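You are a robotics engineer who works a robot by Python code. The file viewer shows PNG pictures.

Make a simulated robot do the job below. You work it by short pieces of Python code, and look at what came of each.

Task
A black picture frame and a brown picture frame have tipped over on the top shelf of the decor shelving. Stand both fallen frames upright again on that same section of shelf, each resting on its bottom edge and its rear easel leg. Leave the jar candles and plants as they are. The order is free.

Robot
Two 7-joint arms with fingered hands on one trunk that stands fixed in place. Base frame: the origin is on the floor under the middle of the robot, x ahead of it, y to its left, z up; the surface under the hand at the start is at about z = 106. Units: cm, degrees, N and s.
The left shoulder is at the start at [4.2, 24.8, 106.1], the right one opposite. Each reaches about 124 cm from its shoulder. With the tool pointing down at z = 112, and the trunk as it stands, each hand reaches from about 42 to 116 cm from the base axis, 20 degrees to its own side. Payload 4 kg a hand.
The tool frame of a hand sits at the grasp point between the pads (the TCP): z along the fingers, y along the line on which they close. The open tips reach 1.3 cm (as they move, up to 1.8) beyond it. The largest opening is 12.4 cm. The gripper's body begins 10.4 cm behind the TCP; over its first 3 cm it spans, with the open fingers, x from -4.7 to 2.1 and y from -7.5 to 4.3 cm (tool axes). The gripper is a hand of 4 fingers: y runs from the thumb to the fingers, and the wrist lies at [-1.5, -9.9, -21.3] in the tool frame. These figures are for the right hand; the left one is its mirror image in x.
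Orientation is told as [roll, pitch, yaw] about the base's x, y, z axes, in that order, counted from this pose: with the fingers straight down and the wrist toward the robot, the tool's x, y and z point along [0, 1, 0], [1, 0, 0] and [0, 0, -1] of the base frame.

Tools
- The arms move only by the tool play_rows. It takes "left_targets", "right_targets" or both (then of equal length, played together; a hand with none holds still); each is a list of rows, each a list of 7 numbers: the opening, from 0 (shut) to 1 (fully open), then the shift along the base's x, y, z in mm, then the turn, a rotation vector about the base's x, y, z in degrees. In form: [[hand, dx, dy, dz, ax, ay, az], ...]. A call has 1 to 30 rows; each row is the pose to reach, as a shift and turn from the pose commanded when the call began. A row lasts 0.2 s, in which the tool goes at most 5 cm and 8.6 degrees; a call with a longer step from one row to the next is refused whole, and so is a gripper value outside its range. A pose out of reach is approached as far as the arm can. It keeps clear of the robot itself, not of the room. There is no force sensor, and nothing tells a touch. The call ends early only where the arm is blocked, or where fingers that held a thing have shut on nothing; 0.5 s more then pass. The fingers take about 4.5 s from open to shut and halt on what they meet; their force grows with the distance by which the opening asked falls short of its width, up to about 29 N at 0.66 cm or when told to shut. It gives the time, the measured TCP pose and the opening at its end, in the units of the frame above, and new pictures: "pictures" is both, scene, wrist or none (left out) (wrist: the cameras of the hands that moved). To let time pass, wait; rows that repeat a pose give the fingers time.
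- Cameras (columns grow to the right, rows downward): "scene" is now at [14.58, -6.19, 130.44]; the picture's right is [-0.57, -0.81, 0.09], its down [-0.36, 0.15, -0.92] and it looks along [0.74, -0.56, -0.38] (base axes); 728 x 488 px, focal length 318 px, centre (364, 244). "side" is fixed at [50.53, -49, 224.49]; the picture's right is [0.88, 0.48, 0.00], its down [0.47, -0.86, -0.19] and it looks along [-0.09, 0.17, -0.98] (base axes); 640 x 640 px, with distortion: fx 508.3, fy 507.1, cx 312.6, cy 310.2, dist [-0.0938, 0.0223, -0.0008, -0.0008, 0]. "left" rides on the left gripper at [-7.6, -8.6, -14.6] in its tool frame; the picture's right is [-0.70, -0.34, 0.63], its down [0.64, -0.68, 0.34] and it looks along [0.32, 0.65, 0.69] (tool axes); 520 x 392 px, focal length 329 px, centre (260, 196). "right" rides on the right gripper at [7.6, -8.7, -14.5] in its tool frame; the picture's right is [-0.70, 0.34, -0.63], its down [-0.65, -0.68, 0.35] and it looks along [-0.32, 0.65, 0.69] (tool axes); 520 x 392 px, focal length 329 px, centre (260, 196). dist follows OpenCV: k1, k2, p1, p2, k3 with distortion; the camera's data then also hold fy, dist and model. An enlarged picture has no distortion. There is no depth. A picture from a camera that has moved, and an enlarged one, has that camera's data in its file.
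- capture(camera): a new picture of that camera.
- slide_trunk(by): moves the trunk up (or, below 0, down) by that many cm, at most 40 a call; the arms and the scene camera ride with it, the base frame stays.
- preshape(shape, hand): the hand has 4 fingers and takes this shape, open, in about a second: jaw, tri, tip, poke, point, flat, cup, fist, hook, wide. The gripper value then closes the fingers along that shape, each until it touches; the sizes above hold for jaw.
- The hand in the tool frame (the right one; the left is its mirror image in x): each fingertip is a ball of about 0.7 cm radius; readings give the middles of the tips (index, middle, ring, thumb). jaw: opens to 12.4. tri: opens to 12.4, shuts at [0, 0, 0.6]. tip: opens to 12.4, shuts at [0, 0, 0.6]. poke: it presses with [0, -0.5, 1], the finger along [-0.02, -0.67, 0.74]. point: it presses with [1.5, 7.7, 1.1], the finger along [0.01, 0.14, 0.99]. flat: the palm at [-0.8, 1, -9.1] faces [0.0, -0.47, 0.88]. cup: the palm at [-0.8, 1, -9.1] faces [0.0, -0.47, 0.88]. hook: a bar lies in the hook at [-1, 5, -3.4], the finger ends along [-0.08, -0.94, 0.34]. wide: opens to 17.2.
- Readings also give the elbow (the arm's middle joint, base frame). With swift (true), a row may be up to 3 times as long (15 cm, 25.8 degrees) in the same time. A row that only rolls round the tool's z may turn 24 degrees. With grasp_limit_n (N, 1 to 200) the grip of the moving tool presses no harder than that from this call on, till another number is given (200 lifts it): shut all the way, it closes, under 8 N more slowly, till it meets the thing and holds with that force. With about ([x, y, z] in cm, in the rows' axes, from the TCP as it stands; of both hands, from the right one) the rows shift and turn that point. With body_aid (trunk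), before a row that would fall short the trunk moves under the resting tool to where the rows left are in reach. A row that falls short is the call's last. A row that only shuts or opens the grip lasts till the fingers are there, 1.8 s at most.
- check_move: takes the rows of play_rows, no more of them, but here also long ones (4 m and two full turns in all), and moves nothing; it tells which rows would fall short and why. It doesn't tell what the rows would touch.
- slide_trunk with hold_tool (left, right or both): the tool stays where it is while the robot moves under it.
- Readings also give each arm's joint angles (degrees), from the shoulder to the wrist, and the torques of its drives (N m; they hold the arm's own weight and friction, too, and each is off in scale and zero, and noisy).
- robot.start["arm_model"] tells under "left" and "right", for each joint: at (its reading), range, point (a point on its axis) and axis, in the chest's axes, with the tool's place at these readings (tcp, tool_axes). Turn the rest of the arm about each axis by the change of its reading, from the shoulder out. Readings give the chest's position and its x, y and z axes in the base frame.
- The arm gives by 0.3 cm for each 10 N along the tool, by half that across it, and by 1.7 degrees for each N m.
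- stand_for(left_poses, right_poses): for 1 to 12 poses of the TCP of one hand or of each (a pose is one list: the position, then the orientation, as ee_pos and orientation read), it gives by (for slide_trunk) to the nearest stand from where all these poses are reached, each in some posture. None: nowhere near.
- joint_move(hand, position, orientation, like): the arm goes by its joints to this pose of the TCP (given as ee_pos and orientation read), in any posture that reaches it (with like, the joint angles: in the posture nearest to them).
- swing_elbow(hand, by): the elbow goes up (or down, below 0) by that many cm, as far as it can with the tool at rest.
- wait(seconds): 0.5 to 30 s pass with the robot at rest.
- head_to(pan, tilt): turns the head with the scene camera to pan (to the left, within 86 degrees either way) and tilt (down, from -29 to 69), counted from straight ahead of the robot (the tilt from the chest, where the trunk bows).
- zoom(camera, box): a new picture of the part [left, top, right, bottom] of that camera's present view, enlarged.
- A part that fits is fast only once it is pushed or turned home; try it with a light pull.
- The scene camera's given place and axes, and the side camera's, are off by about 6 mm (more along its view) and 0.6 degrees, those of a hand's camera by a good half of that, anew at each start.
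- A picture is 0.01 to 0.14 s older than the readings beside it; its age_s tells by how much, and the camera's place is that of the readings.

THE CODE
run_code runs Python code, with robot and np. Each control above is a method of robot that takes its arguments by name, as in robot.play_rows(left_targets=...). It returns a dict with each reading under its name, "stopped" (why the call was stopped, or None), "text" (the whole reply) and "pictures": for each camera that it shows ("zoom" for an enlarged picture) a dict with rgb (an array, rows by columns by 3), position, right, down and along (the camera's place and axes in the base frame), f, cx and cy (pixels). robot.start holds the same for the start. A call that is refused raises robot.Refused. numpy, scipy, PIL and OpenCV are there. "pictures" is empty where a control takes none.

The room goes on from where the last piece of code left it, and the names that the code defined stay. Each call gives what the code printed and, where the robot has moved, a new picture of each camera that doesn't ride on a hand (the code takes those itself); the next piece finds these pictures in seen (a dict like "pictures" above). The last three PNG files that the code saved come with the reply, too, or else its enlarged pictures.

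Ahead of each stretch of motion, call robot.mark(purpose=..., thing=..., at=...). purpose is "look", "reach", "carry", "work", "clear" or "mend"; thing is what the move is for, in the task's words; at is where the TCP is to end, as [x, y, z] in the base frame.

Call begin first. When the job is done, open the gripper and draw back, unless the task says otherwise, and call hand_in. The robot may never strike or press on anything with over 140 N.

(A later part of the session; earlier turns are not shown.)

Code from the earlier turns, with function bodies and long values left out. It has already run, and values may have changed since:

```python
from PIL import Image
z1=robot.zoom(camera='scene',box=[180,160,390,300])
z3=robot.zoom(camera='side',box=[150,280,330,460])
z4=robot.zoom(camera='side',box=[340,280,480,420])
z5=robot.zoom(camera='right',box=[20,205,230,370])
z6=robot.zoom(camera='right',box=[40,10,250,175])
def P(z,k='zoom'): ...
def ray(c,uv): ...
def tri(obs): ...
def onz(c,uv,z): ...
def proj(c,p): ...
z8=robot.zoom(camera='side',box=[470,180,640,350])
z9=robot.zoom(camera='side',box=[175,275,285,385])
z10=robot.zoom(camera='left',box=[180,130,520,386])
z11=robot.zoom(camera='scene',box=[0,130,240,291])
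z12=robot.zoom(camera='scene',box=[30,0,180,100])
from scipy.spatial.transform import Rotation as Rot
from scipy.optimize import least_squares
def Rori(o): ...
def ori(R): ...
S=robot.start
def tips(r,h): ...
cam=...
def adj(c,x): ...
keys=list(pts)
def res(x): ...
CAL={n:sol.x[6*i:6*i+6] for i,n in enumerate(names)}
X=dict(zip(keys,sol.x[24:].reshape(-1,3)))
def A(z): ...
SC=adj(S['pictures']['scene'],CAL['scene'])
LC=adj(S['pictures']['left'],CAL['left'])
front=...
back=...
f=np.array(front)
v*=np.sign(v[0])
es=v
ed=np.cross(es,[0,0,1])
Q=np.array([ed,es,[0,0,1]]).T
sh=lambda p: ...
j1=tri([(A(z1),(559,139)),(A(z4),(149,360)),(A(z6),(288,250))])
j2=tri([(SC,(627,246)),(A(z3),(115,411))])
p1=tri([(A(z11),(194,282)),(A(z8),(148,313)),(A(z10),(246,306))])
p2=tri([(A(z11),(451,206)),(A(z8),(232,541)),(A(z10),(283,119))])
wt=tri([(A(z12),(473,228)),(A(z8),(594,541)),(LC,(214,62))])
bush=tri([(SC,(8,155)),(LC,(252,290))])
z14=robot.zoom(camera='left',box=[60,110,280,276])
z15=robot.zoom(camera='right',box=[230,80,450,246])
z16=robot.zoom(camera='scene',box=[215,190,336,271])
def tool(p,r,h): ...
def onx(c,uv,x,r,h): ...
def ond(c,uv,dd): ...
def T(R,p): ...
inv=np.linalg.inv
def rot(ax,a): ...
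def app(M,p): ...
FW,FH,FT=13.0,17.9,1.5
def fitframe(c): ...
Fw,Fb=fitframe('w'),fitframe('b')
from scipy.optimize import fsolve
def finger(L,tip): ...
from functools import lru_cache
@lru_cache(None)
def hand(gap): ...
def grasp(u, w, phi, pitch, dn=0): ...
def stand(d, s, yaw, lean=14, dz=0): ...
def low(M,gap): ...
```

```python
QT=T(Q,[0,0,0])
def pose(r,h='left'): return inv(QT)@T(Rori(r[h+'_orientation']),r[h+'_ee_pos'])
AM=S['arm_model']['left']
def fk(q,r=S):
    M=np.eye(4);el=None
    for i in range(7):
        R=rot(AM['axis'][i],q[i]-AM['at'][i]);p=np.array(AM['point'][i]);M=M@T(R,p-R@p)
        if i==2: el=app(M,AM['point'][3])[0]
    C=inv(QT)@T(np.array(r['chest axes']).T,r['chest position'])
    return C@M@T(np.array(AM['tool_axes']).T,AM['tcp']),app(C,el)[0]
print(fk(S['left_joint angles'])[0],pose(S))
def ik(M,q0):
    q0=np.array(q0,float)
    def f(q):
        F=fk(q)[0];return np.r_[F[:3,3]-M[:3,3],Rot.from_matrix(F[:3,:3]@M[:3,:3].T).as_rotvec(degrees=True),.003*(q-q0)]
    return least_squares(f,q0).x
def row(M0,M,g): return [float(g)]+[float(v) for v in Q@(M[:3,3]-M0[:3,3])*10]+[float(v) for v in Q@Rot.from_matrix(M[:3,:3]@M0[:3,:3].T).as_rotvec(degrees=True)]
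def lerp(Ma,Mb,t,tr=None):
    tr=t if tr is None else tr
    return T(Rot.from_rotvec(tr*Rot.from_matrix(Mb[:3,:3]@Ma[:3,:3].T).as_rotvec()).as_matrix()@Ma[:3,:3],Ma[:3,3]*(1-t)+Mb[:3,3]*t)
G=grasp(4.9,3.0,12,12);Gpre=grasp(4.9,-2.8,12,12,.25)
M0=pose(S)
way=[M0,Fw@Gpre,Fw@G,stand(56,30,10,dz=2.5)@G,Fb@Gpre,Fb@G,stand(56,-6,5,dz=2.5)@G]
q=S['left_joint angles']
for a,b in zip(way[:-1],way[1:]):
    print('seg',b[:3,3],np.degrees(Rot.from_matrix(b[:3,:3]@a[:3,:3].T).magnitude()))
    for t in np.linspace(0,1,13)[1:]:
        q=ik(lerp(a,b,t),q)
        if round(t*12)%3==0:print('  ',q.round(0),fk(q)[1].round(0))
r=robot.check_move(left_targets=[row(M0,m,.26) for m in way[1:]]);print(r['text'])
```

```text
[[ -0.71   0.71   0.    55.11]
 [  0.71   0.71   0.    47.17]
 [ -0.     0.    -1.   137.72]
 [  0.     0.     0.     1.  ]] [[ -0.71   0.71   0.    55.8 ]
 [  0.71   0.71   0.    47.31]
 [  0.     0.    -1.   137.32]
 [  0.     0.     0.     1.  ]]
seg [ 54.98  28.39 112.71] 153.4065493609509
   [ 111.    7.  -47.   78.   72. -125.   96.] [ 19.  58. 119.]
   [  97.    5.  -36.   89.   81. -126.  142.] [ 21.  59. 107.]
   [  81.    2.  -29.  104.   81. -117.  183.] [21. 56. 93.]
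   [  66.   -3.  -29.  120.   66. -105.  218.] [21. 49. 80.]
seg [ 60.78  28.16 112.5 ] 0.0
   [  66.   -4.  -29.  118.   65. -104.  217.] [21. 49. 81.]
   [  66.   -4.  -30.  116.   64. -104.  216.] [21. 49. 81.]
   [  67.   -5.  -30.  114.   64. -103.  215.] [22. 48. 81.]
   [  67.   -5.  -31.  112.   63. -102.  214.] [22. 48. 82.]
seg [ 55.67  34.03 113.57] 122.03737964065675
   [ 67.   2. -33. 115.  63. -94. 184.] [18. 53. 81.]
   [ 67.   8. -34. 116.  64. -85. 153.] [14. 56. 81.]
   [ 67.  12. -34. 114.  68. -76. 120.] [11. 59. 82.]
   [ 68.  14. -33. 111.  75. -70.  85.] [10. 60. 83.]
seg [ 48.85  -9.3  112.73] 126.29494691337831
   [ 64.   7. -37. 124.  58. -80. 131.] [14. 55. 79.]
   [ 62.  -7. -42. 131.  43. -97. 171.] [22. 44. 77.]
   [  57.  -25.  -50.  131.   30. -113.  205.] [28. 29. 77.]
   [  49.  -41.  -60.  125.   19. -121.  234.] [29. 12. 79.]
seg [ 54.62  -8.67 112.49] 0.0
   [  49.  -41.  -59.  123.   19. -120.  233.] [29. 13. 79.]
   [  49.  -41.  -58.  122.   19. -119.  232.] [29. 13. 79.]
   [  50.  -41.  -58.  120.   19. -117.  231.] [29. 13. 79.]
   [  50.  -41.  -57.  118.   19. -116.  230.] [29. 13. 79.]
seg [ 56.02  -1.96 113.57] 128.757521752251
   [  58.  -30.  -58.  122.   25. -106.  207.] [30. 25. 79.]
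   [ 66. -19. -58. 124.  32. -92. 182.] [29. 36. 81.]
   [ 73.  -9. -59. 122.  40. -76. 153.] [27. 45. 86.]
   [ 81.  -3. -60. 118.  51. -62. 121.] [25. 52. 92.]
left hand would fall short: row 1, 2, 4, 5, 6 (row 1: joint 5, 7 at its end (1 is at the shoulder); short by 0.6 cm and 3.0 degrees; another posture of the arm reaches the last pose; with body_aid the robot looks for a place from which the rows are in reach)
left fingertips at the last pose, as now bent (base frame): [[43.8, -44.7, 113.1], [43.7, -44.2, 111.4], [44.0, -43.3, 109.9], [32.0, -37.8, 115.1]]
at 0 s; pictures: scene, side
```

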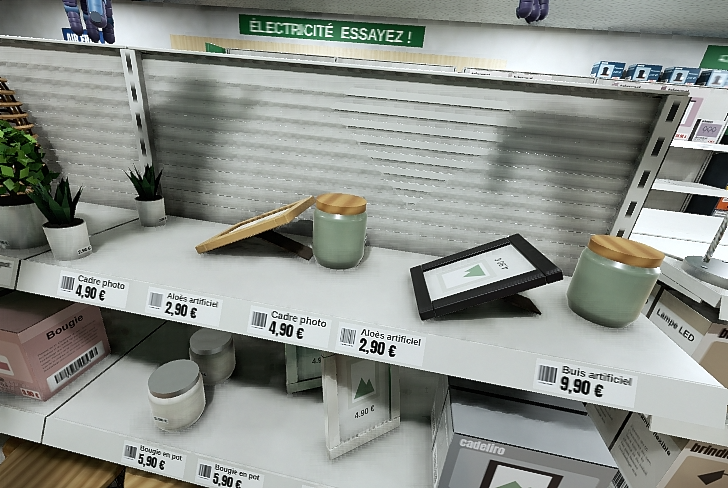

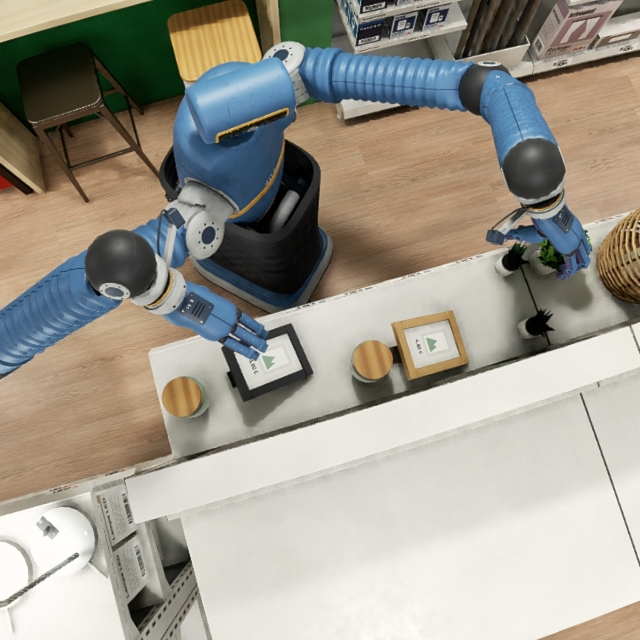

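```python
Cm=inv(QT)@T(np.array(S['chest axes']).T,S['chest position']);SHO=app(Cm,AM['point'][1])[0]
WR=np.array([1.5,-9.9,-21.3])
def swivel(q):
    F,e=fk(q);w=app(F,WR)[0];a=(w-SHO)/np.linalg.norm(w-SHO);up=np.array([0,0,1])-a*a[2];up/=np.linalg.norm(up);lf=np.cross(up,a)
    return np.degrees(np.arctan2((e-SHO)@up,(e-SHO)@lf))
def iks(M,q0,sw):
    q0=np.array(q0,float)
    def f(q):
        F=fk(q)[0];return np.r_[F[:3,3]-M[:3,3],Rot.from_matrix(F[:3,:3]@M[:3,:3].T).as_rotvec(degrees=True),swivel(q)-sw]
    return least_squares(f,q0,method='lm').x
sw0=swivel(S['left_joint angles']);print(sw0,SHO)
for sw in(-20,0,20,40,60,80):
    q=S['left_joint angles'];print('sw',sw)
    for k,(a,b) in enumerate(zip(way[:-1],way[1:])):
        qs=[]
        for t in np.linspace(0,1,13)[1:]:
            q=iks(lerp(a,b,t),q,sw if k else sw0+(sw-sw0)*t);qs.append(q)
        qs=np.array(qs)
        print('  ',k,q.round(0),fk(q)[1].round(0),'q6',qs[:,5].min().round(0),qs[:,5].max().round(0))
```

```text
-19.77897725145812 [-14.56  20.54 106.04]
sw -20
   0 [ 93.  25. -61. 120.  87. -65. 227.] [  6.  68. 103.] q6 -119.0 -65.0
   1 [ 93.  20. -63. 112.  86. -64. 224.] [ 10.  66. 103.] q6 -65.0 -64.0
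   2 [ 90.  32. -63. 111.  91. -42.  89.] [  0.  70. 100.] q6 -63.0 -42.0
   3 [ 93. -20. -64. 125.  53. -93. 273.] [ 34.  40. 103.] q6 -93.0 -43.0
   4 [ 93. -19. -65. 118.  53. -88. 268.] [ 33.  41. 103.] q6 -93.0 -88.0
   5 [ 90.   2. -67. 118.  53. -53. 129.] [ 23.  56. 100.] q6 -87.0 -53.0
sw 0
   0 [111.  30. -80. 120.  96. -47. 227.] [  1.  69. 116.] q6 -117.0 -47.0
   1 [110.  25. -81. 112.  96. -47. 224.] [  6.  67. 116.] q6 -47.0 -47.0
   2 [108.  36. -86. 111. 106. -25.  85.] [ -4.  71. 113.] q6 -46.0 -25.0
   3 [109. -13. -70. 125.  60. -78. 283.] [ 31.  44. 116.] q6 -78.0 -26.0
   4 [109. -13. -72. 118.  60. -73. 278.] [ 31.  45. 116.] q6 -77.0 -73.0
   5 [106.   6. -80. 118.  51. -39. 144.] [ 20.  58. 113.] q6 -73.0 -39.0
sw 20
   0 [ 130.   30. -101.  120.  111.  -30.  220.] [ -2.  65. 130.] q6 -116.0 -30.0
   1 [ 128.   25. -101.  112.  112.  -30.  217.] [  3.  64. 129.] q6 -30.0 -30.0
   2 [ 127.   34. -109.  111.  150.  -11.   50.] [ -5.  68. 126.] q6 -29.0 -10.0
   3 [126.  -8. -78. 125.  65. -61. 292.] [ 25.  44. 130.] q6 -61.0 -8.0
   4 [126.  -9. -81. 118.  66. -57. 287.] [ 26.  44. 129.] q6 -61.0 -57.0
   5 [123.   7. -93. 118.  41. -26. 167.] [ 17.  56. 127.] q6 -57.0 -26.0
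sw 40
   0 [ 147.   24. -120.  120.  147.  -15.  191.] [ -4.  57. 141.] q6 -115.0 -15.0
   1 [ 144.   19. -119.  112.  148.  -17.  189.] [  1.  57. 140.] q6 -17.0 -15.0
   2 [ 143.   26. -130.  111.  236.  -16.  -27.] [ -4.  60. 138.] q6 -16.0 -3.0
   3 [143.  -6. -86. 125. 428. -45. -59.] [ 18.  40. 142.] q6 -45.0 -7.0
   4 [142.  -7. -90. 118. 429. -40. -64.] [ 19.  39. 141.] q6 -44.0 -40.0
   5 [ 139.    5. -106.  118.  369.  -18. -149.] [ 13.  49. 139.] q6 -41.0 -18.0
sw 60
   0 [ 161.   14. -136.  120.  222.  -17.  123.] [ -3.  46. 150.] q6 -114.0 -17.0
   1 [ 157.   10. -134.  112.  217.  -18.  129.] [  2.  46. 149.] q6 -18.0 -17.0
   2 [ 154.   15. -146.  111.  261.  -32.  -43.] [ -0.  50. 146.] q6 -32.0 -14.0
   3 [160.  -6. -95. 125. 426. -28. -47.] [  9.  32. 151.] q6 -28.0 -19.0
   4 [159.  -9. -99. 118. 428. -24. -52.] [ 12.  31. 150.] q6 -27.0 -24.0
   5 [ 155.   -2. -118.  118.  328.  -22.  -96.] [ 10.  39. 148.] q6 -28.0 -22.0
sw 80
   0 [ 171.    1. -149.  120.  252.  -32.  100.] [ -1.  33. 155.] q6 -113.0 -31.0
   1 [ 167.   -3. -147.  112.  250.  -32.  104.] [  4.  33. 153.] q6 -32.0 -32.0
   2 [ 162.    1. -159.  111.  273.  -49.  -44.] [  5.  39. 151.] q6 -49.0 -30.0
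   3 [ 177.   -9. -103.  125.  406.  -12.  -16.] [  1.  20. 156.] q6 -45.0 -12.0
   4 [ 175.  -12. -107.  118.  401.   -9.  -15.] [  5.  19. 154.] q6 -12.0 -9.0
   5 [ 169.  -11. -128.  118.  311.  -34.  -66.] [  8.  26. 153.] q6 -34.0 -12.0
at 0 s; pictures: none, as the robot has not moved
```

```python
def dbox(p,lo,hi):
    d=np.maximum(np.array(lo)-p,p-np.array(hi));return np.linalg.norm(np.maximum(d,0),axis=1)+np.minimum(d.max(1),0)
def dcyl(p,c,r,z0,z1):
    d=np.c_[np.linalg.norm(p[:,:2]-c,axis=1)-r,np.maximum(z0-p[:,2],p[:,2]-z1)];return np.linalg.norm(np.maximum(d,0),axis=1)+np.minimum(d.max(1),0)
hR=hand(12.4)*[-1,1,1,1];pR=app(pose(S,'right'),hR[:,:3])
OB={'shelf':lambda p:dbox(p,[47.7,-32,101],[73.3,150,106]),'wall':lambda p:dbox(p,[73.2,-35,0],[82,150,137.8]),
'jar1':lambda p:dcyl(p,[64.74,17.04],4.4,106,117),'jar2':lambda p:dcyl(p,[60.9,-24.08],4.4,106,117),
'pl1':lambda p:dcyl(p,[52,56.1],4.8,106,118.5),'pl2':lambda p:dcyl(p,[67.9,55.9],4.8,106,118.5),'bush':lambda p:dcyl(p,[53.7,64.65],7.5,106,128),
'rhand':lambda p:(np.linalg.norm(p[:,None]-pR[None],axis=2)-hR[:,3]).min(1)}
def clear(M,gap,frames=()):
    h=hand(round(gap,1));p=app(M,h[:,:3]);o={k:float((f(p)-h[:,3]).min()) for k,f in OB.items()}
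    for i,F in enumerate(frames):
        o['fr%d'%i]=float((dbox(app(inv(F),p),[0,0,-FT],[FW,FH,0])-h[:,3]).min())
        o['leg%d'%i]=float((np.linalg.norm(app(inv(F),p)[:,None]-LEG[None],axis=2).min(1)-h[:,3]).min())
    return o
LEG=np.array([[w,2+(10.5-2)*t,-9.4+7.9*t] for w in(4.5,6.5,8.5) for t in np.linspace(0,1,12)])
FP=np.vstack([LEG,[[w,u,n] for w in np.linspace(0,FW,9) for u in np.linspace(0,FH,9) for n in(0,-FT)]])
def fclear(F): return {k:float(f(app(F,FP)).min()) for k,f in OB.items()}
def worst(o,n=3): return ' '.join('%s %.1f'%(k,v) for k,v in sorted(o.items(),key=lambda kv:kv[1])[:n])
q0=np.array(S['left_joint angles'])
for sw in(-10,10):
  for off in([-5,3,9],[-3,4,14]):
    Ma=Fw@Gpre;Ma=T(Ma[:3,:3],Ma[:3,3]+off)
    qa=iks(Ma,[110,30,-80,120,-84,47,47],sw);print(sw,off,qa.round(0))
    for t in np.linspace(0,1,9):
        F,e=fk(q0+(qa-q0)*t);a=M0[:3,3];b=Ma[:3,3];tt=np.clip((F[:3,3]-a)@(b-a)/((b-a)@(b-a)),0,1)
        print('   ',F[:3,3].round(0),round(np.linalg.norm(F[:3,3]-a-tt*(b-a))),worst(clear(F,12.4,[Fw])))
```

```text
-10 [-5, 3, 9] [108.  34. -66. 119. -77.  59.  44.]
    [ 55.  47. 138.] 1 bush 9.9 wall 11.8 pl1 18.3
    [ 61.  52. 142.] 9 wall 9.2 bush 13.9 pl1 20.1
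    [ 64.  53. 150.] 16 wall 12.6 bush 17.2 pl2 24.9
    [ 64.  49. 157.] 21 wall 15.5 bush 23.0 pl1 29.8
    [ 61.  41. 159.] 23 wall 19.1 bush 22.6 pl1 27.3
    [ 57.  33. 155.] 23 wall 19.9 bush 21.3 pl1 23.4
    [ 54.  27. 145.] 20 bush 18.3 wall 18.4 pl1 18.5
    [ 52.  26. 133.] 12 jar1 14.0 fr0 14.1 pl1 14.3
    [ 50.  31. 122.] 0 shelf 8.4 fr0 8.6 pl1 12.3
-10 [-3, 4, 14] [112.  31. -66. 113. -73.  61.  41.]
    [ 55.  47. 138.] 1 bush 9.9 wall 11.8 pl1 18.3
    [ 62.  51. 143.] 9 wall 9.5 bush 14.4 pl1 20.7
    [ 64.  53. 151.] 17 wall 12.9 bush 18.2 pl2 26.0
    [ 64.  49. 158.] 23 wall 16.6 bush 24.7 pl1 31.4
    [ 61.  42. 161.] 25 wall 20.9 bush 24.1 pl1 29.4
    [ 58.  33. 158.] 25 wall 22.0 bush 22.8 pl1 25.8
    [ 56.  28. 149.] 21 bush 18.9 wall 19.8 pl1 21.1
    [ 54.  27. 138.] 12 bush 15.2 pl1 16.9 jar1 17.2
    [ 52.  32. 127.] 0 fr0 9.3 bush 12.6 shelf 13.4
10 [-5, 3, 9] [128.  37. -89. 119. -63.  43.  36.]
    [ 55.  47. 138.] 1 bush 9.9 wall 11.8 pl1 18.3
    [ 60.  51. 143.] 8 wall 10.1 bush 14.1 pl1 20.3
    [ 63.  52. 150.] 15 wall 14.3 bush 16.9 pl1 25.0
    [ 63.  49. 156.] 20 wall 16.3 bush 22.2 pl2 30.5
    [ 62.  42. 158.] 22 wall 19.1 bush 24.8 pl1 28.0
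    [ 59.  34. 154.] 22 wall 19.5 bush 21.6 pl1 23.6
    [ 57.  29. 146.] 19 wall 16.0 bush 18.1 pl1 18.8
    [ 54.  27. 134.] 12 jar1 13.4 fr0 13.6 pl1 14.6
    [ 50.  31. 122.] 0 shelf 8.4 fr0 8.6 pl1 12.3
10 [-3, 4, 14] [131.  35. -88. 113. -57.  46.  32.]
    [ 55.  47. 138.] 1 bush 9.9 wall 11.8 pl1 18.3
    [ 60.  51. 143.] 8 wall 10.1 bush 14.5 pl1 20.7
    [ 63.  52. 151.] 16 wall 14.4 bush 17.7 pl1 25.9
    [ 63.  49. 157.] 21 wall 17.0 bush 23.6 pl2 31.8
    [ 62.  43. 160.] 24 wall 20.5 bush 25.9 pl1 29.7
    [ 60.  35. 158.] 24 wall 21.3 bush 22.6 pl1 25.8
    [ 58.  30. 150.] 21 wall 16.8 bush 18.9 pl1 21.4
    [ 55.  28. 138.] 12 bush 15.2 wall 16.6 jar1 17.1
    [ 52.  32. 127.] 0 fr0 9.3 bush 12.6 shelf 13.4
at 0 s; pictures: none, as the robot has not moved
```

```python
def jpath(qs,qa,gap=12.4):
    a=fk(qs)[0][:3,3];b=fk(qa)[0][:3,3];dev=0;cl=99;L=0;pp=a
    for t in np.linspace(0,1,17):
        F,e=fk(qs+(qa-qs)*t);tt=np.clip((F[:3,3]-a)@(b-a)/((b-a)@(b-a)),0,1)
        dev=max(dev,np.linalg.norm(F[:3,3]-a-tt*(b-a)));cl=min(cl,min(clear(F,gap,[Fw]).values()));L+=np.linalg.norm(F[:3,3]-pp);pp=F[:3,3]
    return round(dev,1),round(cl,1),round(L)
for sw in(-10,0,10,20):
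  for off in([-3,1,6],[-8,1,5],[-12,2,4],[-8,-4,5],[-8,6,5]):
    Ma=Fw@Gpre;Ma=T(Ma[:3,:3],Ma[:3,3]+off)
    qa=iks(Ma,[110,30,-80,120,-84,47,47],sw);print(sw,off,qa.round(0),jpath(q0,qa))
```

```text
-10 [-3, 1, 6] [106.  31. -67. 120. -82.  58.  47.] (np.float64(22.1), 5.4, 81)
-10 [-8, 1, 5] [106.  35. -66. 126. -81.  58.  49.] (np.float64(21.6), 4.6, 83)
-10 [-12, 2, 4] [105.  40. -66. 131. -80.  57.  49.] (np.float64(20.5), 6.2, 83)
-10 [-8, -4, 5] [105.  30. -65. 128. -86.  60.  57.] (np.float64(25.0), 4.6, 86)
-10 [-8, 6, 5] [106.  40. -68. 124. -76.  57.  41.] (np.float64(19.7), 4.6, 80)
0 [-3, 1, 6] [115.  33. -78. 120. -76.  50.  45.] (np.float64(21.7), 5.4, 80)
0 [-8, 1, 5] [116.  38. -77. 126. -76.  49.  47.] (np.float64(21.1), 4.6, 81)
0 [-12, 2, 4] [116.  43. -78. 131. -74.  48.  46.] (np.float64(19.9), 6.2, 81)
0 [-8, -4, 5] [115.  33. -75. 128. -82.  50.  56.] (np.float64(24.7), 4.6, 85)
0 [-8, 6, 5] [117.  42. -80. 124. -70.  48.  38.] (np.float64(19.5), 4.6, 78)
10 [-3, 1, 6] [125.  34. -89. 120. -69.  41.  41.] (np.float64(21.5), 5.2, 78)
10 [-8, 1, 5] [127.  39. -89. 126. -69.  40.  43.] (np.float64(20.8), 4.6, 79)
10 [-12, 2, 4] [128.  44. -91. 131. -68.  39.  42.] (np.float64(19.7), 6.2, 79)
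10 [-8, -4, 5] [125.  35. -86. 128. -77.  41.  53.] (np.float64(24.6), 4.6, 83)
10 [-8, 6, 5] [128.  43. -93. 124. -62.  40.  32.] (np.float64(19.0), 4.6, 75)
20 [-3, 1, 6] [ 135.   34. -100.  120.  -59.   33.   35.] (np.float64(21.2), 4.6, 74)
20 [-8, 1, 5] [ 138.   38. -101.  126.  -60.   32.   36.] (np.float64(20.4), 4.6, 76)
20 [-12, 2, 4] [ 140.   43. -104.  131.  -58.   31.   34.] (np.float64(19.1), 6.2, 75)
20 [-8, -4, 5] [136.  35. -97. 128. -69.  32.  49.] (np.float64(24.4), 4.6, 81)
20 [-8, 6, 5] [ 139.   41. -106.  124.  -51.   32.   24.] (np.float64(18.2), 4.6, 70)
at 0 s; pictures: none, as the robot has not moved
```

```python
def base(M): return [float(v) for v in Q@M[:3,3]]
Ma=Fw@Gpre;Ma=T(Ma[:3,:3],Ma[:3,3]+[-9,6.5,6])
qa=iks(Ma,[110,30,-80,120,-84,47,47],0);print(qa,jpath(q0,qa))
robot.mark(purpose='reach',thing='brown picture frame',at=base(Fw@G))
try:
    r=robot.joint_move(hand='left',position=base(Ma),orientation=[float(v) for v in ori(Q@Ma[:3,:3])],like=[float(v) for v in qa])
    print(r['text']);CMD=Ma.copy();print(pose(r),Ma)
except robot.Refused as e: print('refused',e)
```

```text
[117.87  43.29 -80.15 123.7  -67.91  48.66  36.6 ] (np.float64(19.8), 5.9, 77)
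time_s: 5.5
left_ee_pos: [57.11, -7.78, 118.7]
left_orientation: [78.0, 63.2, -162.8]
left_finger_gap: 12.35
left_shape: jaw
left_fingertips: [[-0.78, 6.92, 0.5], [0.87, 6.95, 0.5], [2.63, 7.03, 0.0], [0.01, -6.86, 0.1]]
left_joint angles: [118.2, 43.6, -80.2, 124.1, -67.7, 48.4, 37.0]
left_joint torques: [36.29, -6.16, 11.74, -5.66, -0.76, -0.5, 0.22]
left_elbow: [41.7, 58.1, 119.95]
right_ee_pos: [31.7, -43.39, 142.47]
right_orientation: [0.2, 0.1, 0.0]
right_finger_gap: 12.37
right_shape: jaw
right_fingertips: [[0.78, 6.95, 0.54], [-0.88, 6.95, 0.58], [-2.58, 6.99, -0.04], [0.04, -6.8, 0.13]]
right_joint angles: [36.7, 120.9, 32.4, 109.8, -53.8, 97.4, -146.3]
right_joint torques: [0.16, 21.83, 6.37, -8.54, -0.77, -0.96, -0.37]
right_elbow: [-6.38, -68.58, 132.73]
trunk travel left (down, up): [-22.5, 25.3]
chest position: [0.5, -0.16, 106.63]
chest axes: [[0.9879, 0.0002, -0.155], [0.0, 1.0, 0.0016], [0.155, -0.0015, 0.9879]]
head pan, tilt: [-35.6, 14.8]
[[ -0.22  -0.21   0.95  45.93]
 [ -0.87  -0.4   -0.29  34.82]
 [  0.44  -0.89  -0.09 118.7 ]
 [  0.     0.     0.     1.  ]] [[ -0.23  -0.21   0.95  45.98]
 [ -0.87  -0.39  -0.29  34.89]
 [  0.43  -0.9   -0.09 118.71]
 [  0.     0.     0.     1.  ]]
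at 6 s; pictures: scene, side
```

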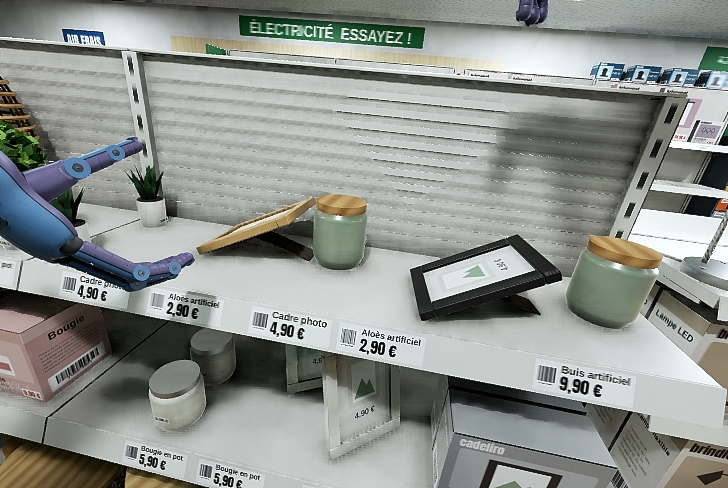

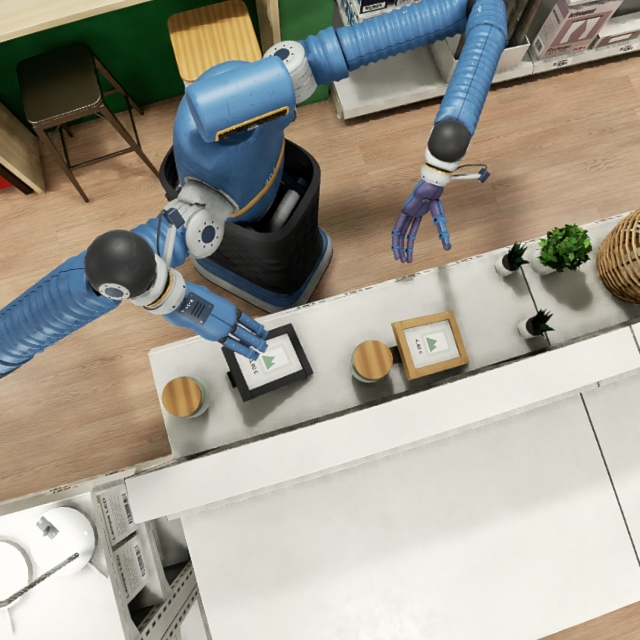

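```python
import cv2
def capt(name,box=None):
    z=robot.capture(camera=name) if box is None else robot.zoom(camera=name,box=box)
    c=z['pictures'][name if box is None else 'zoom']
    return adj(c,CAL[name]) if name in('scene','side') else c
def overlay(c,frames=(),pts=(),fn='a.png',sc=1.5):
    im=cv2.resize(np.ascontiguousarray(c['rgb']),None,fx=sc,fy=sc,interpolation=cv2.INTER_CUBIC)
    def px(p): return ((proj(c,np.atleast_2d(p)@Q.T))*sc*16).astype(np.int32)
    for F in frames:
        for n,col in((0,(255,0,0)),(-FT,(0,0,255))):
            cv2.polylines(im,[px(app(F,[[0,0,n],[FW,0,n],[FW,FH,n],[0,FH,n]]))],True,col,1,cv2.LINE_AA,4)
        cv2.polylines(im,[px(app(F,[[4.5,10.5,-1.5],[4.5,2,-9.37],[8.5,2,-9.37],[8.5,10.5,-1.5]]))],False,(255,0,255),1,cv2.LINE_AA,4)
    for p in pts: cv2.circle(im,tuple(int(v) for v in px(p)[0]),48,(0,255,0),-1,cv2.LINE_AA,4)
    Image.fromarray(im).save(fn)
c1=capt('left');c2=capt('scene',[40,110,340,311]);c3=capt('side',[340,200,520,380])
tp=sh(tips(r,'left'))
overlay(c1,[Fw,Fb],tp,'a.png',2);overlay(c2,[Fw],tp,'b.png');overlay(c3,[Fw],tp,'c.png')
ck=robot.check_move(left_targets=[row(CMD,m,.26) for m in way[1:]]);print(ck['text'])
```

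```text
every row is in reach
left fingertips at the last pose, as now bent (base frame): [[44.1, -44.8, 112.9], [44.0, -44.3, 111.2], [44.2, -43.4, 109.7], [32.3, -37.9, 114.9]]
at 6 s; pictures: scene, side, a.png, b.png, c.png
```

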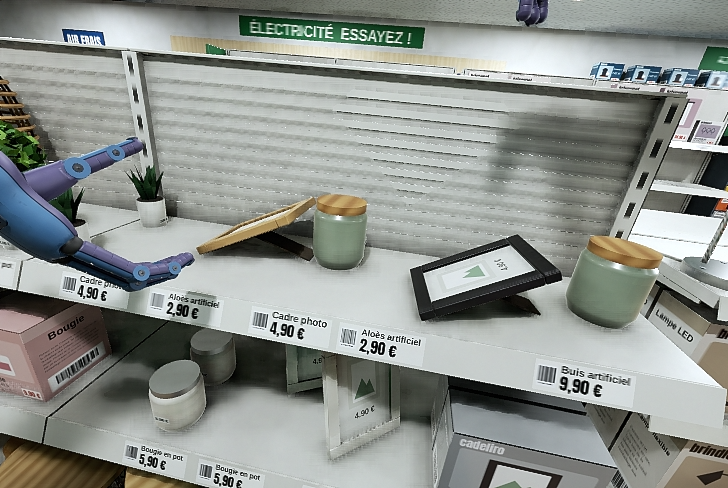

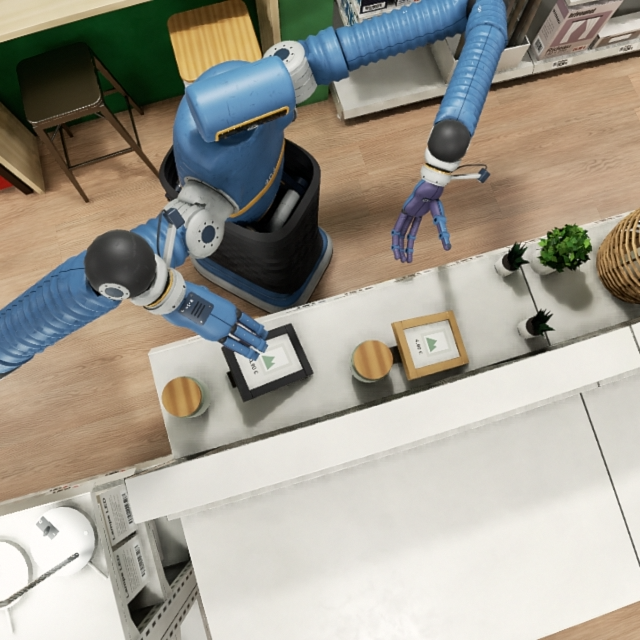

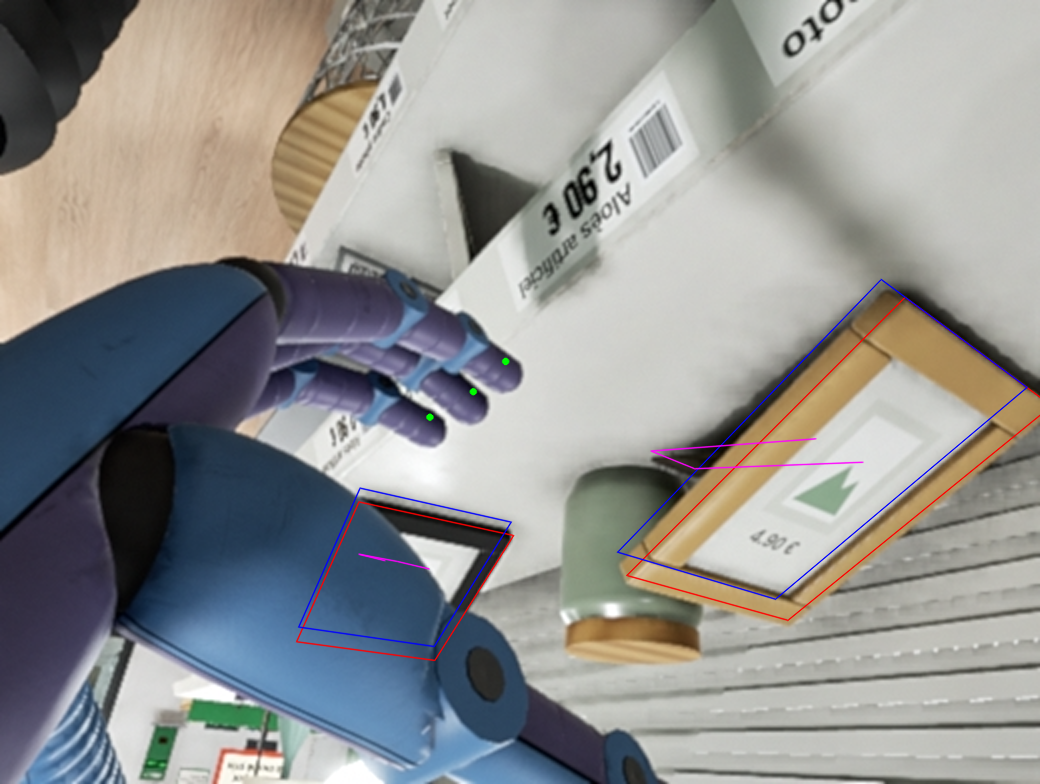

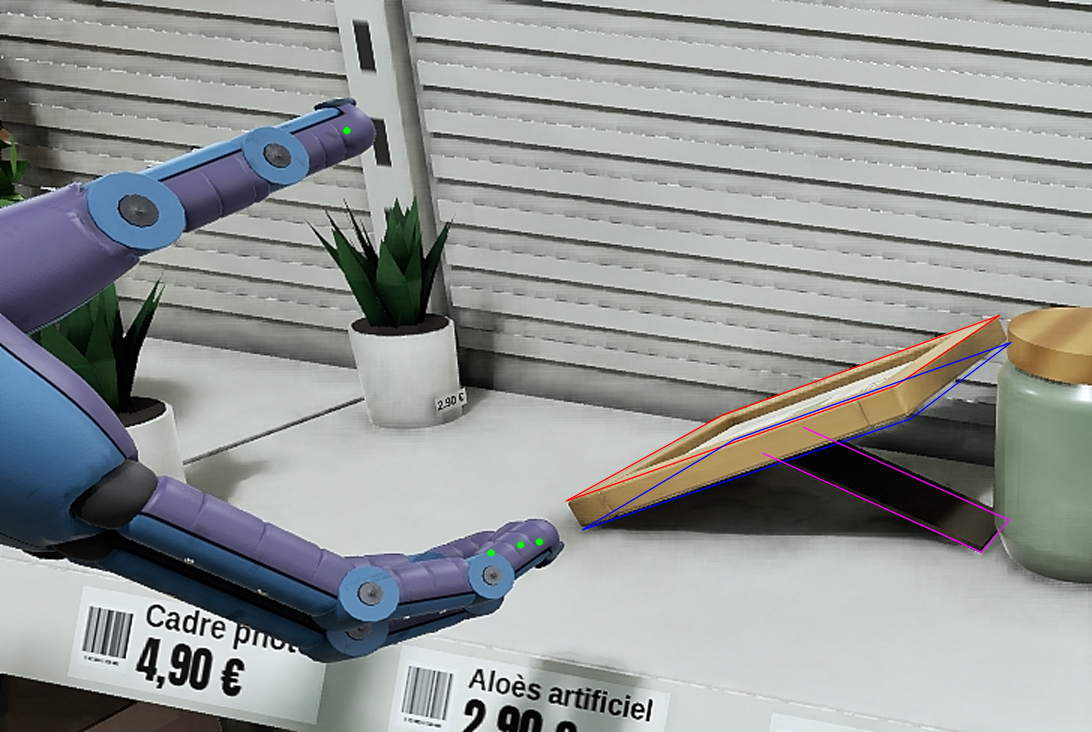

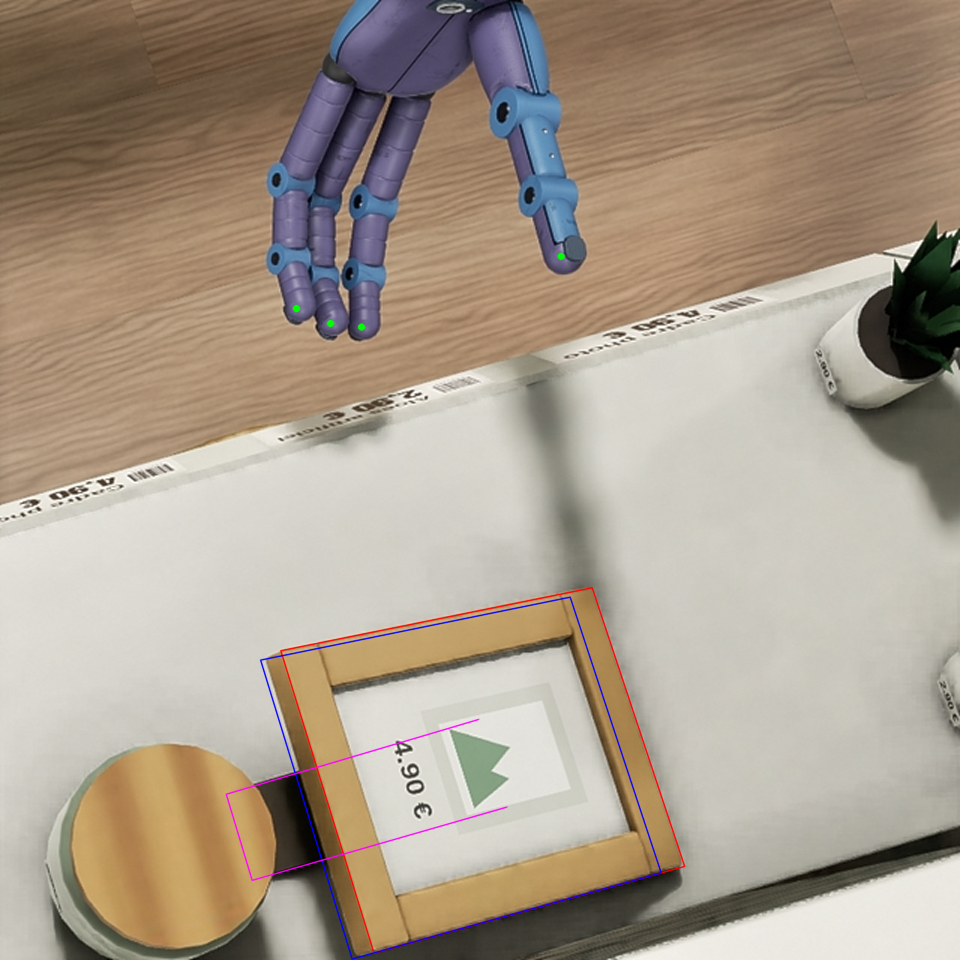

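```python
def play(Ms,gs,**kw):
    global CMD,r
    rows=[row(CMD,M,g) for M,g in zip(Ms,gs)]
    r=robot.play_rows(left_targets=rows,**kw)
    print('stopped',r['stopped'],'t',r['time_s'],'gap',r['left_finger_gap'],'q',r['left_joint angles'],'tips',r['left_fingertips'],'tq',r['left_joint torques'],'elbow',sh(r['left_elbow']))
    CMD=Ms[-1].copy();Mm=pose(r)
    print('err',Mm[:3,3]-CMD[:3,3],Rot.from_matrix(Mm[:3,:3]@CMD[:3,:3].T).as_rotvec(degrees=True))
    if r['stopped']: print(r['text'])
def ss(t): t=np.clip(t,0,1);return t*t*(3-2*t)
def steps(Ms):
    a=[CMD]+list(Ms);return max(np.linalg.norm(y[:3,3]-x[:3,3]) for x,y in zip(a,a[1:])),max(np.degrees(Rot.from_matrix(y[:3,:3]@x[:3,:3].T).magnitude()) for x,y in zip(a,a[1:]))
Gpre=grasp(4.9,-2.2,12,12,.2);Mb=Fw@Gpre;N=19;Ms=[];gs=[]
for i in range(1,N+1):
    t=i/N;M=lerp(CMD,Mb,ss(t));M[2,3]=CMD[2,3]+(Mb[2,3]-CMD[2,3])*ss(t**1.4)
    g=max(.26,1-i*.2/4.5);lag=min(1,max(.26,1-(i-2)*.2/4.5));Ms.append(M);gs.append(g)
    if i%2: print(i,round(g,2),worst(clear(M,lag*12.4,[Fw])))
assert min(min(clear(M,min(1,g+.09)*12.4,[Fw]).values()) for M,g in zip(Ms,gs))>.7
play(Ms,gs)
c1=capt('left');c2=capt('scene',[130,170,340,311]);c3=capt('side',[345,250,485,390])
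tp=sh(tips(r,'left'))
overlay(c1,[Fw],tp,'a.png',2);overlay(c2,[Fw],app(pose(r),hand(3.2)[:28,:3]),'b.png');overlay(c3,[Fw],tp,'c.png',1.2)
print(app(inv(Fw),tp))
```

```text
1 0.96 shelf 5.9 pl1 12.0 fr0 12.4
3 0.87 shelf 5.8 pl1 11.7 fr0 11.8
5 0.78 shelf 5.8 fr0 10.7 pl1 11.0
7 0.69 shelf 5.3 fr0 9.2 pl1 10.2
9 0.6 shelf 4.6 fr0 7.6 pl1 9.4
11 0.51 shelf 3.8 fr0 6.0 pl1 8.6
13 0.42 shelf 2.7 fr0 4.4 pl1 8.2
15 0.33 shelf 1.9 fr0 3.3 leg0 8.0
17 0.26 shelf 1.3 fr0 2.5 leg0 7.0
19 0.26 shelf 1.2 fr0 1.7 leg0 6.7
stopped None t 10.0 gap 3.24 q [116.8, 30.7, -86.5, 119.4, -80.2, 41.6, 46.0] tips [[-0.83, 2.29, 0.5], [0.87, 2.29, 0.55], [2.5, 2.41, 0.03], [0.06, -2.42, 0.73]] tq [39.89, -4.23, 12.58, -2.9, -1.07, -0.53, 0.19] elbow [  0.21  68.21 120.82]
err [ 0.02 -0.12  0.07] [-0.11  0.02  0.26]
[[-2.52  5.67 -2.77]
 [-2.82  4.   -2.78]
 [-3.67  2.51 -2.79]
 [-1.53  4.57  1.79]]
at 10 s; pictures: scene, side, a.png, b.png, c.png
```

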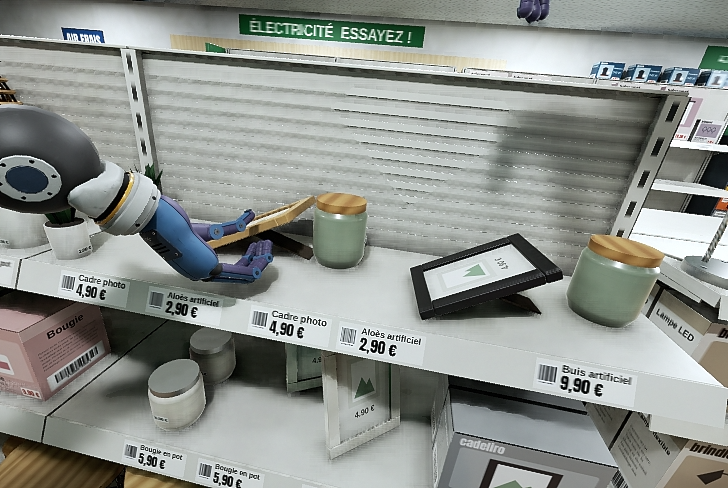

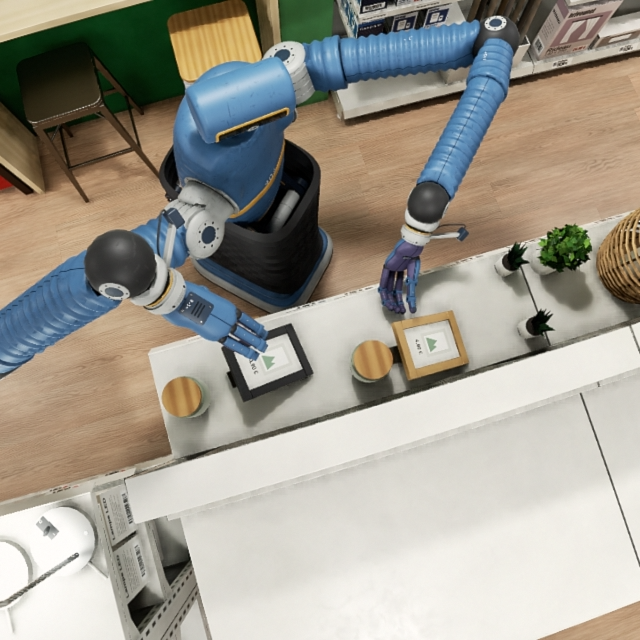

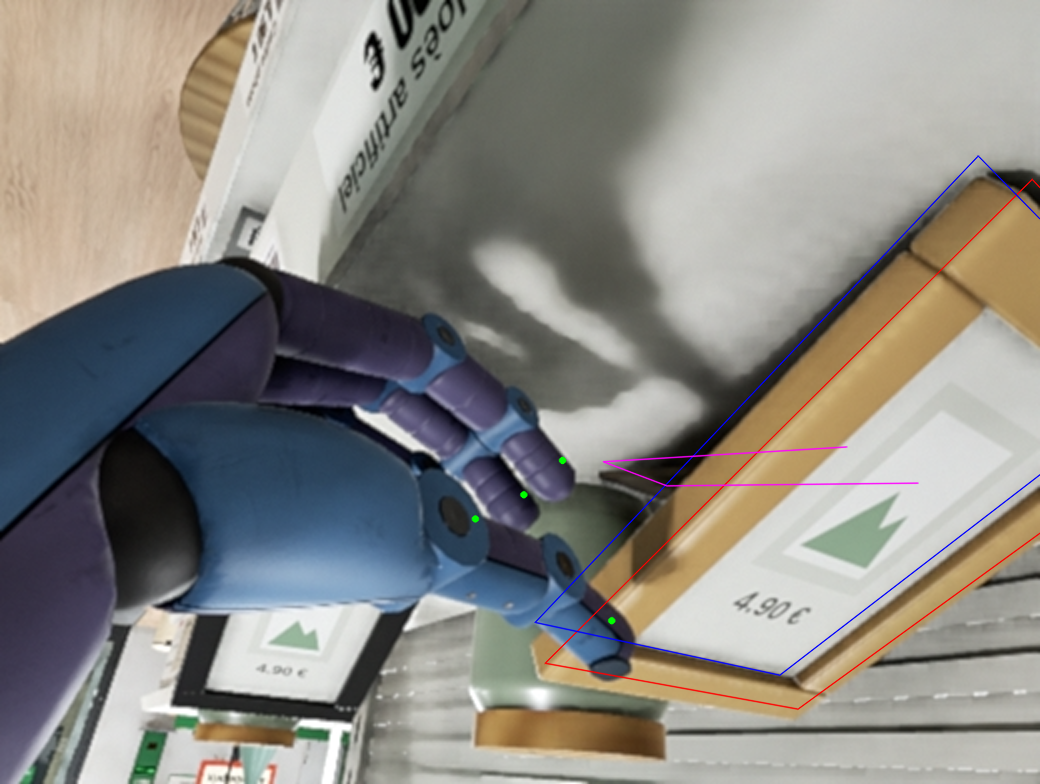

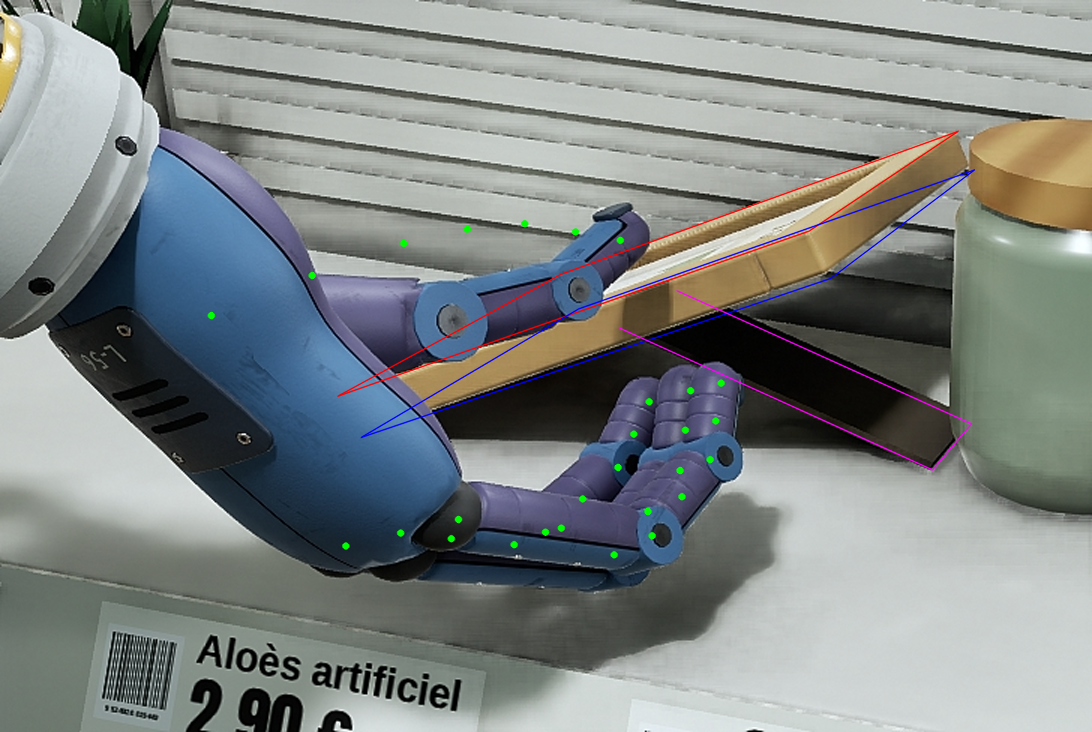

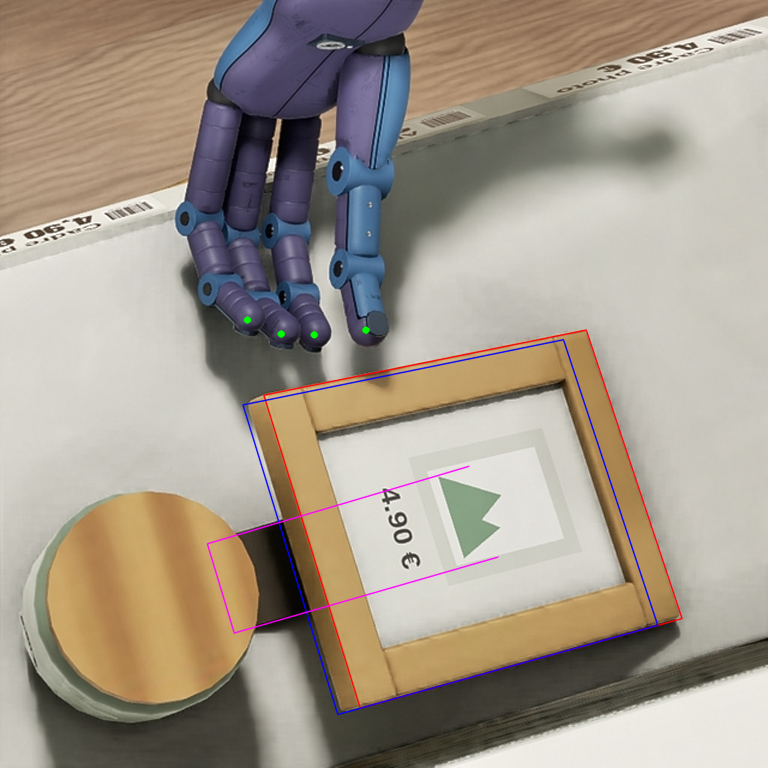

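```python
for n,a,b in(('thIP',(579,290),(338,268)),('thMCP',(452,320),(338,171)),('ringPIP',(660,535),(183,218)),('ringDIP',(725,456),(205,290)),('thtip',(621,240),(364,327))):
    p,e=tri([(c2,np.array(a)/1.5),(c3,np.array(b)/1.2)]);print(n,tool(p,r,'left'),app(inv(Fw),sh(p)),e)
c4=capt('scene',[185,195,306,290]);Image.fromarray(c4['rgb']).save('a.png')
c5=capt('right',[0,0,200,151]);Image.fromarray(c5['rgb']).resize((1040,784)).save('b.png')
```

```text
thIP [ 0.49 -1.15 -1.88] [[-4.37  4.72  1.09]] [0.03, 0.03]
thMCP [ 0.39 -1.1  -5.93] [[-8.24  5.62  1.87]] [0.03, 0.03]
ringPIP [ 3.6   5.51 -4.56] [[-8.92  2.48 -4.87]] [0.02, 0.02]
ringDIP [ 3.34  4.23 -1.36] [[-5.54  2.05 -4.28]] [0.03, 0.03]
thtip [ 0.02 -2.3   0.6 ] [[-1.67  4.64  1.7 ]] [0.02, 0.02]
at 10 s; pictures: a.png, b.png
```

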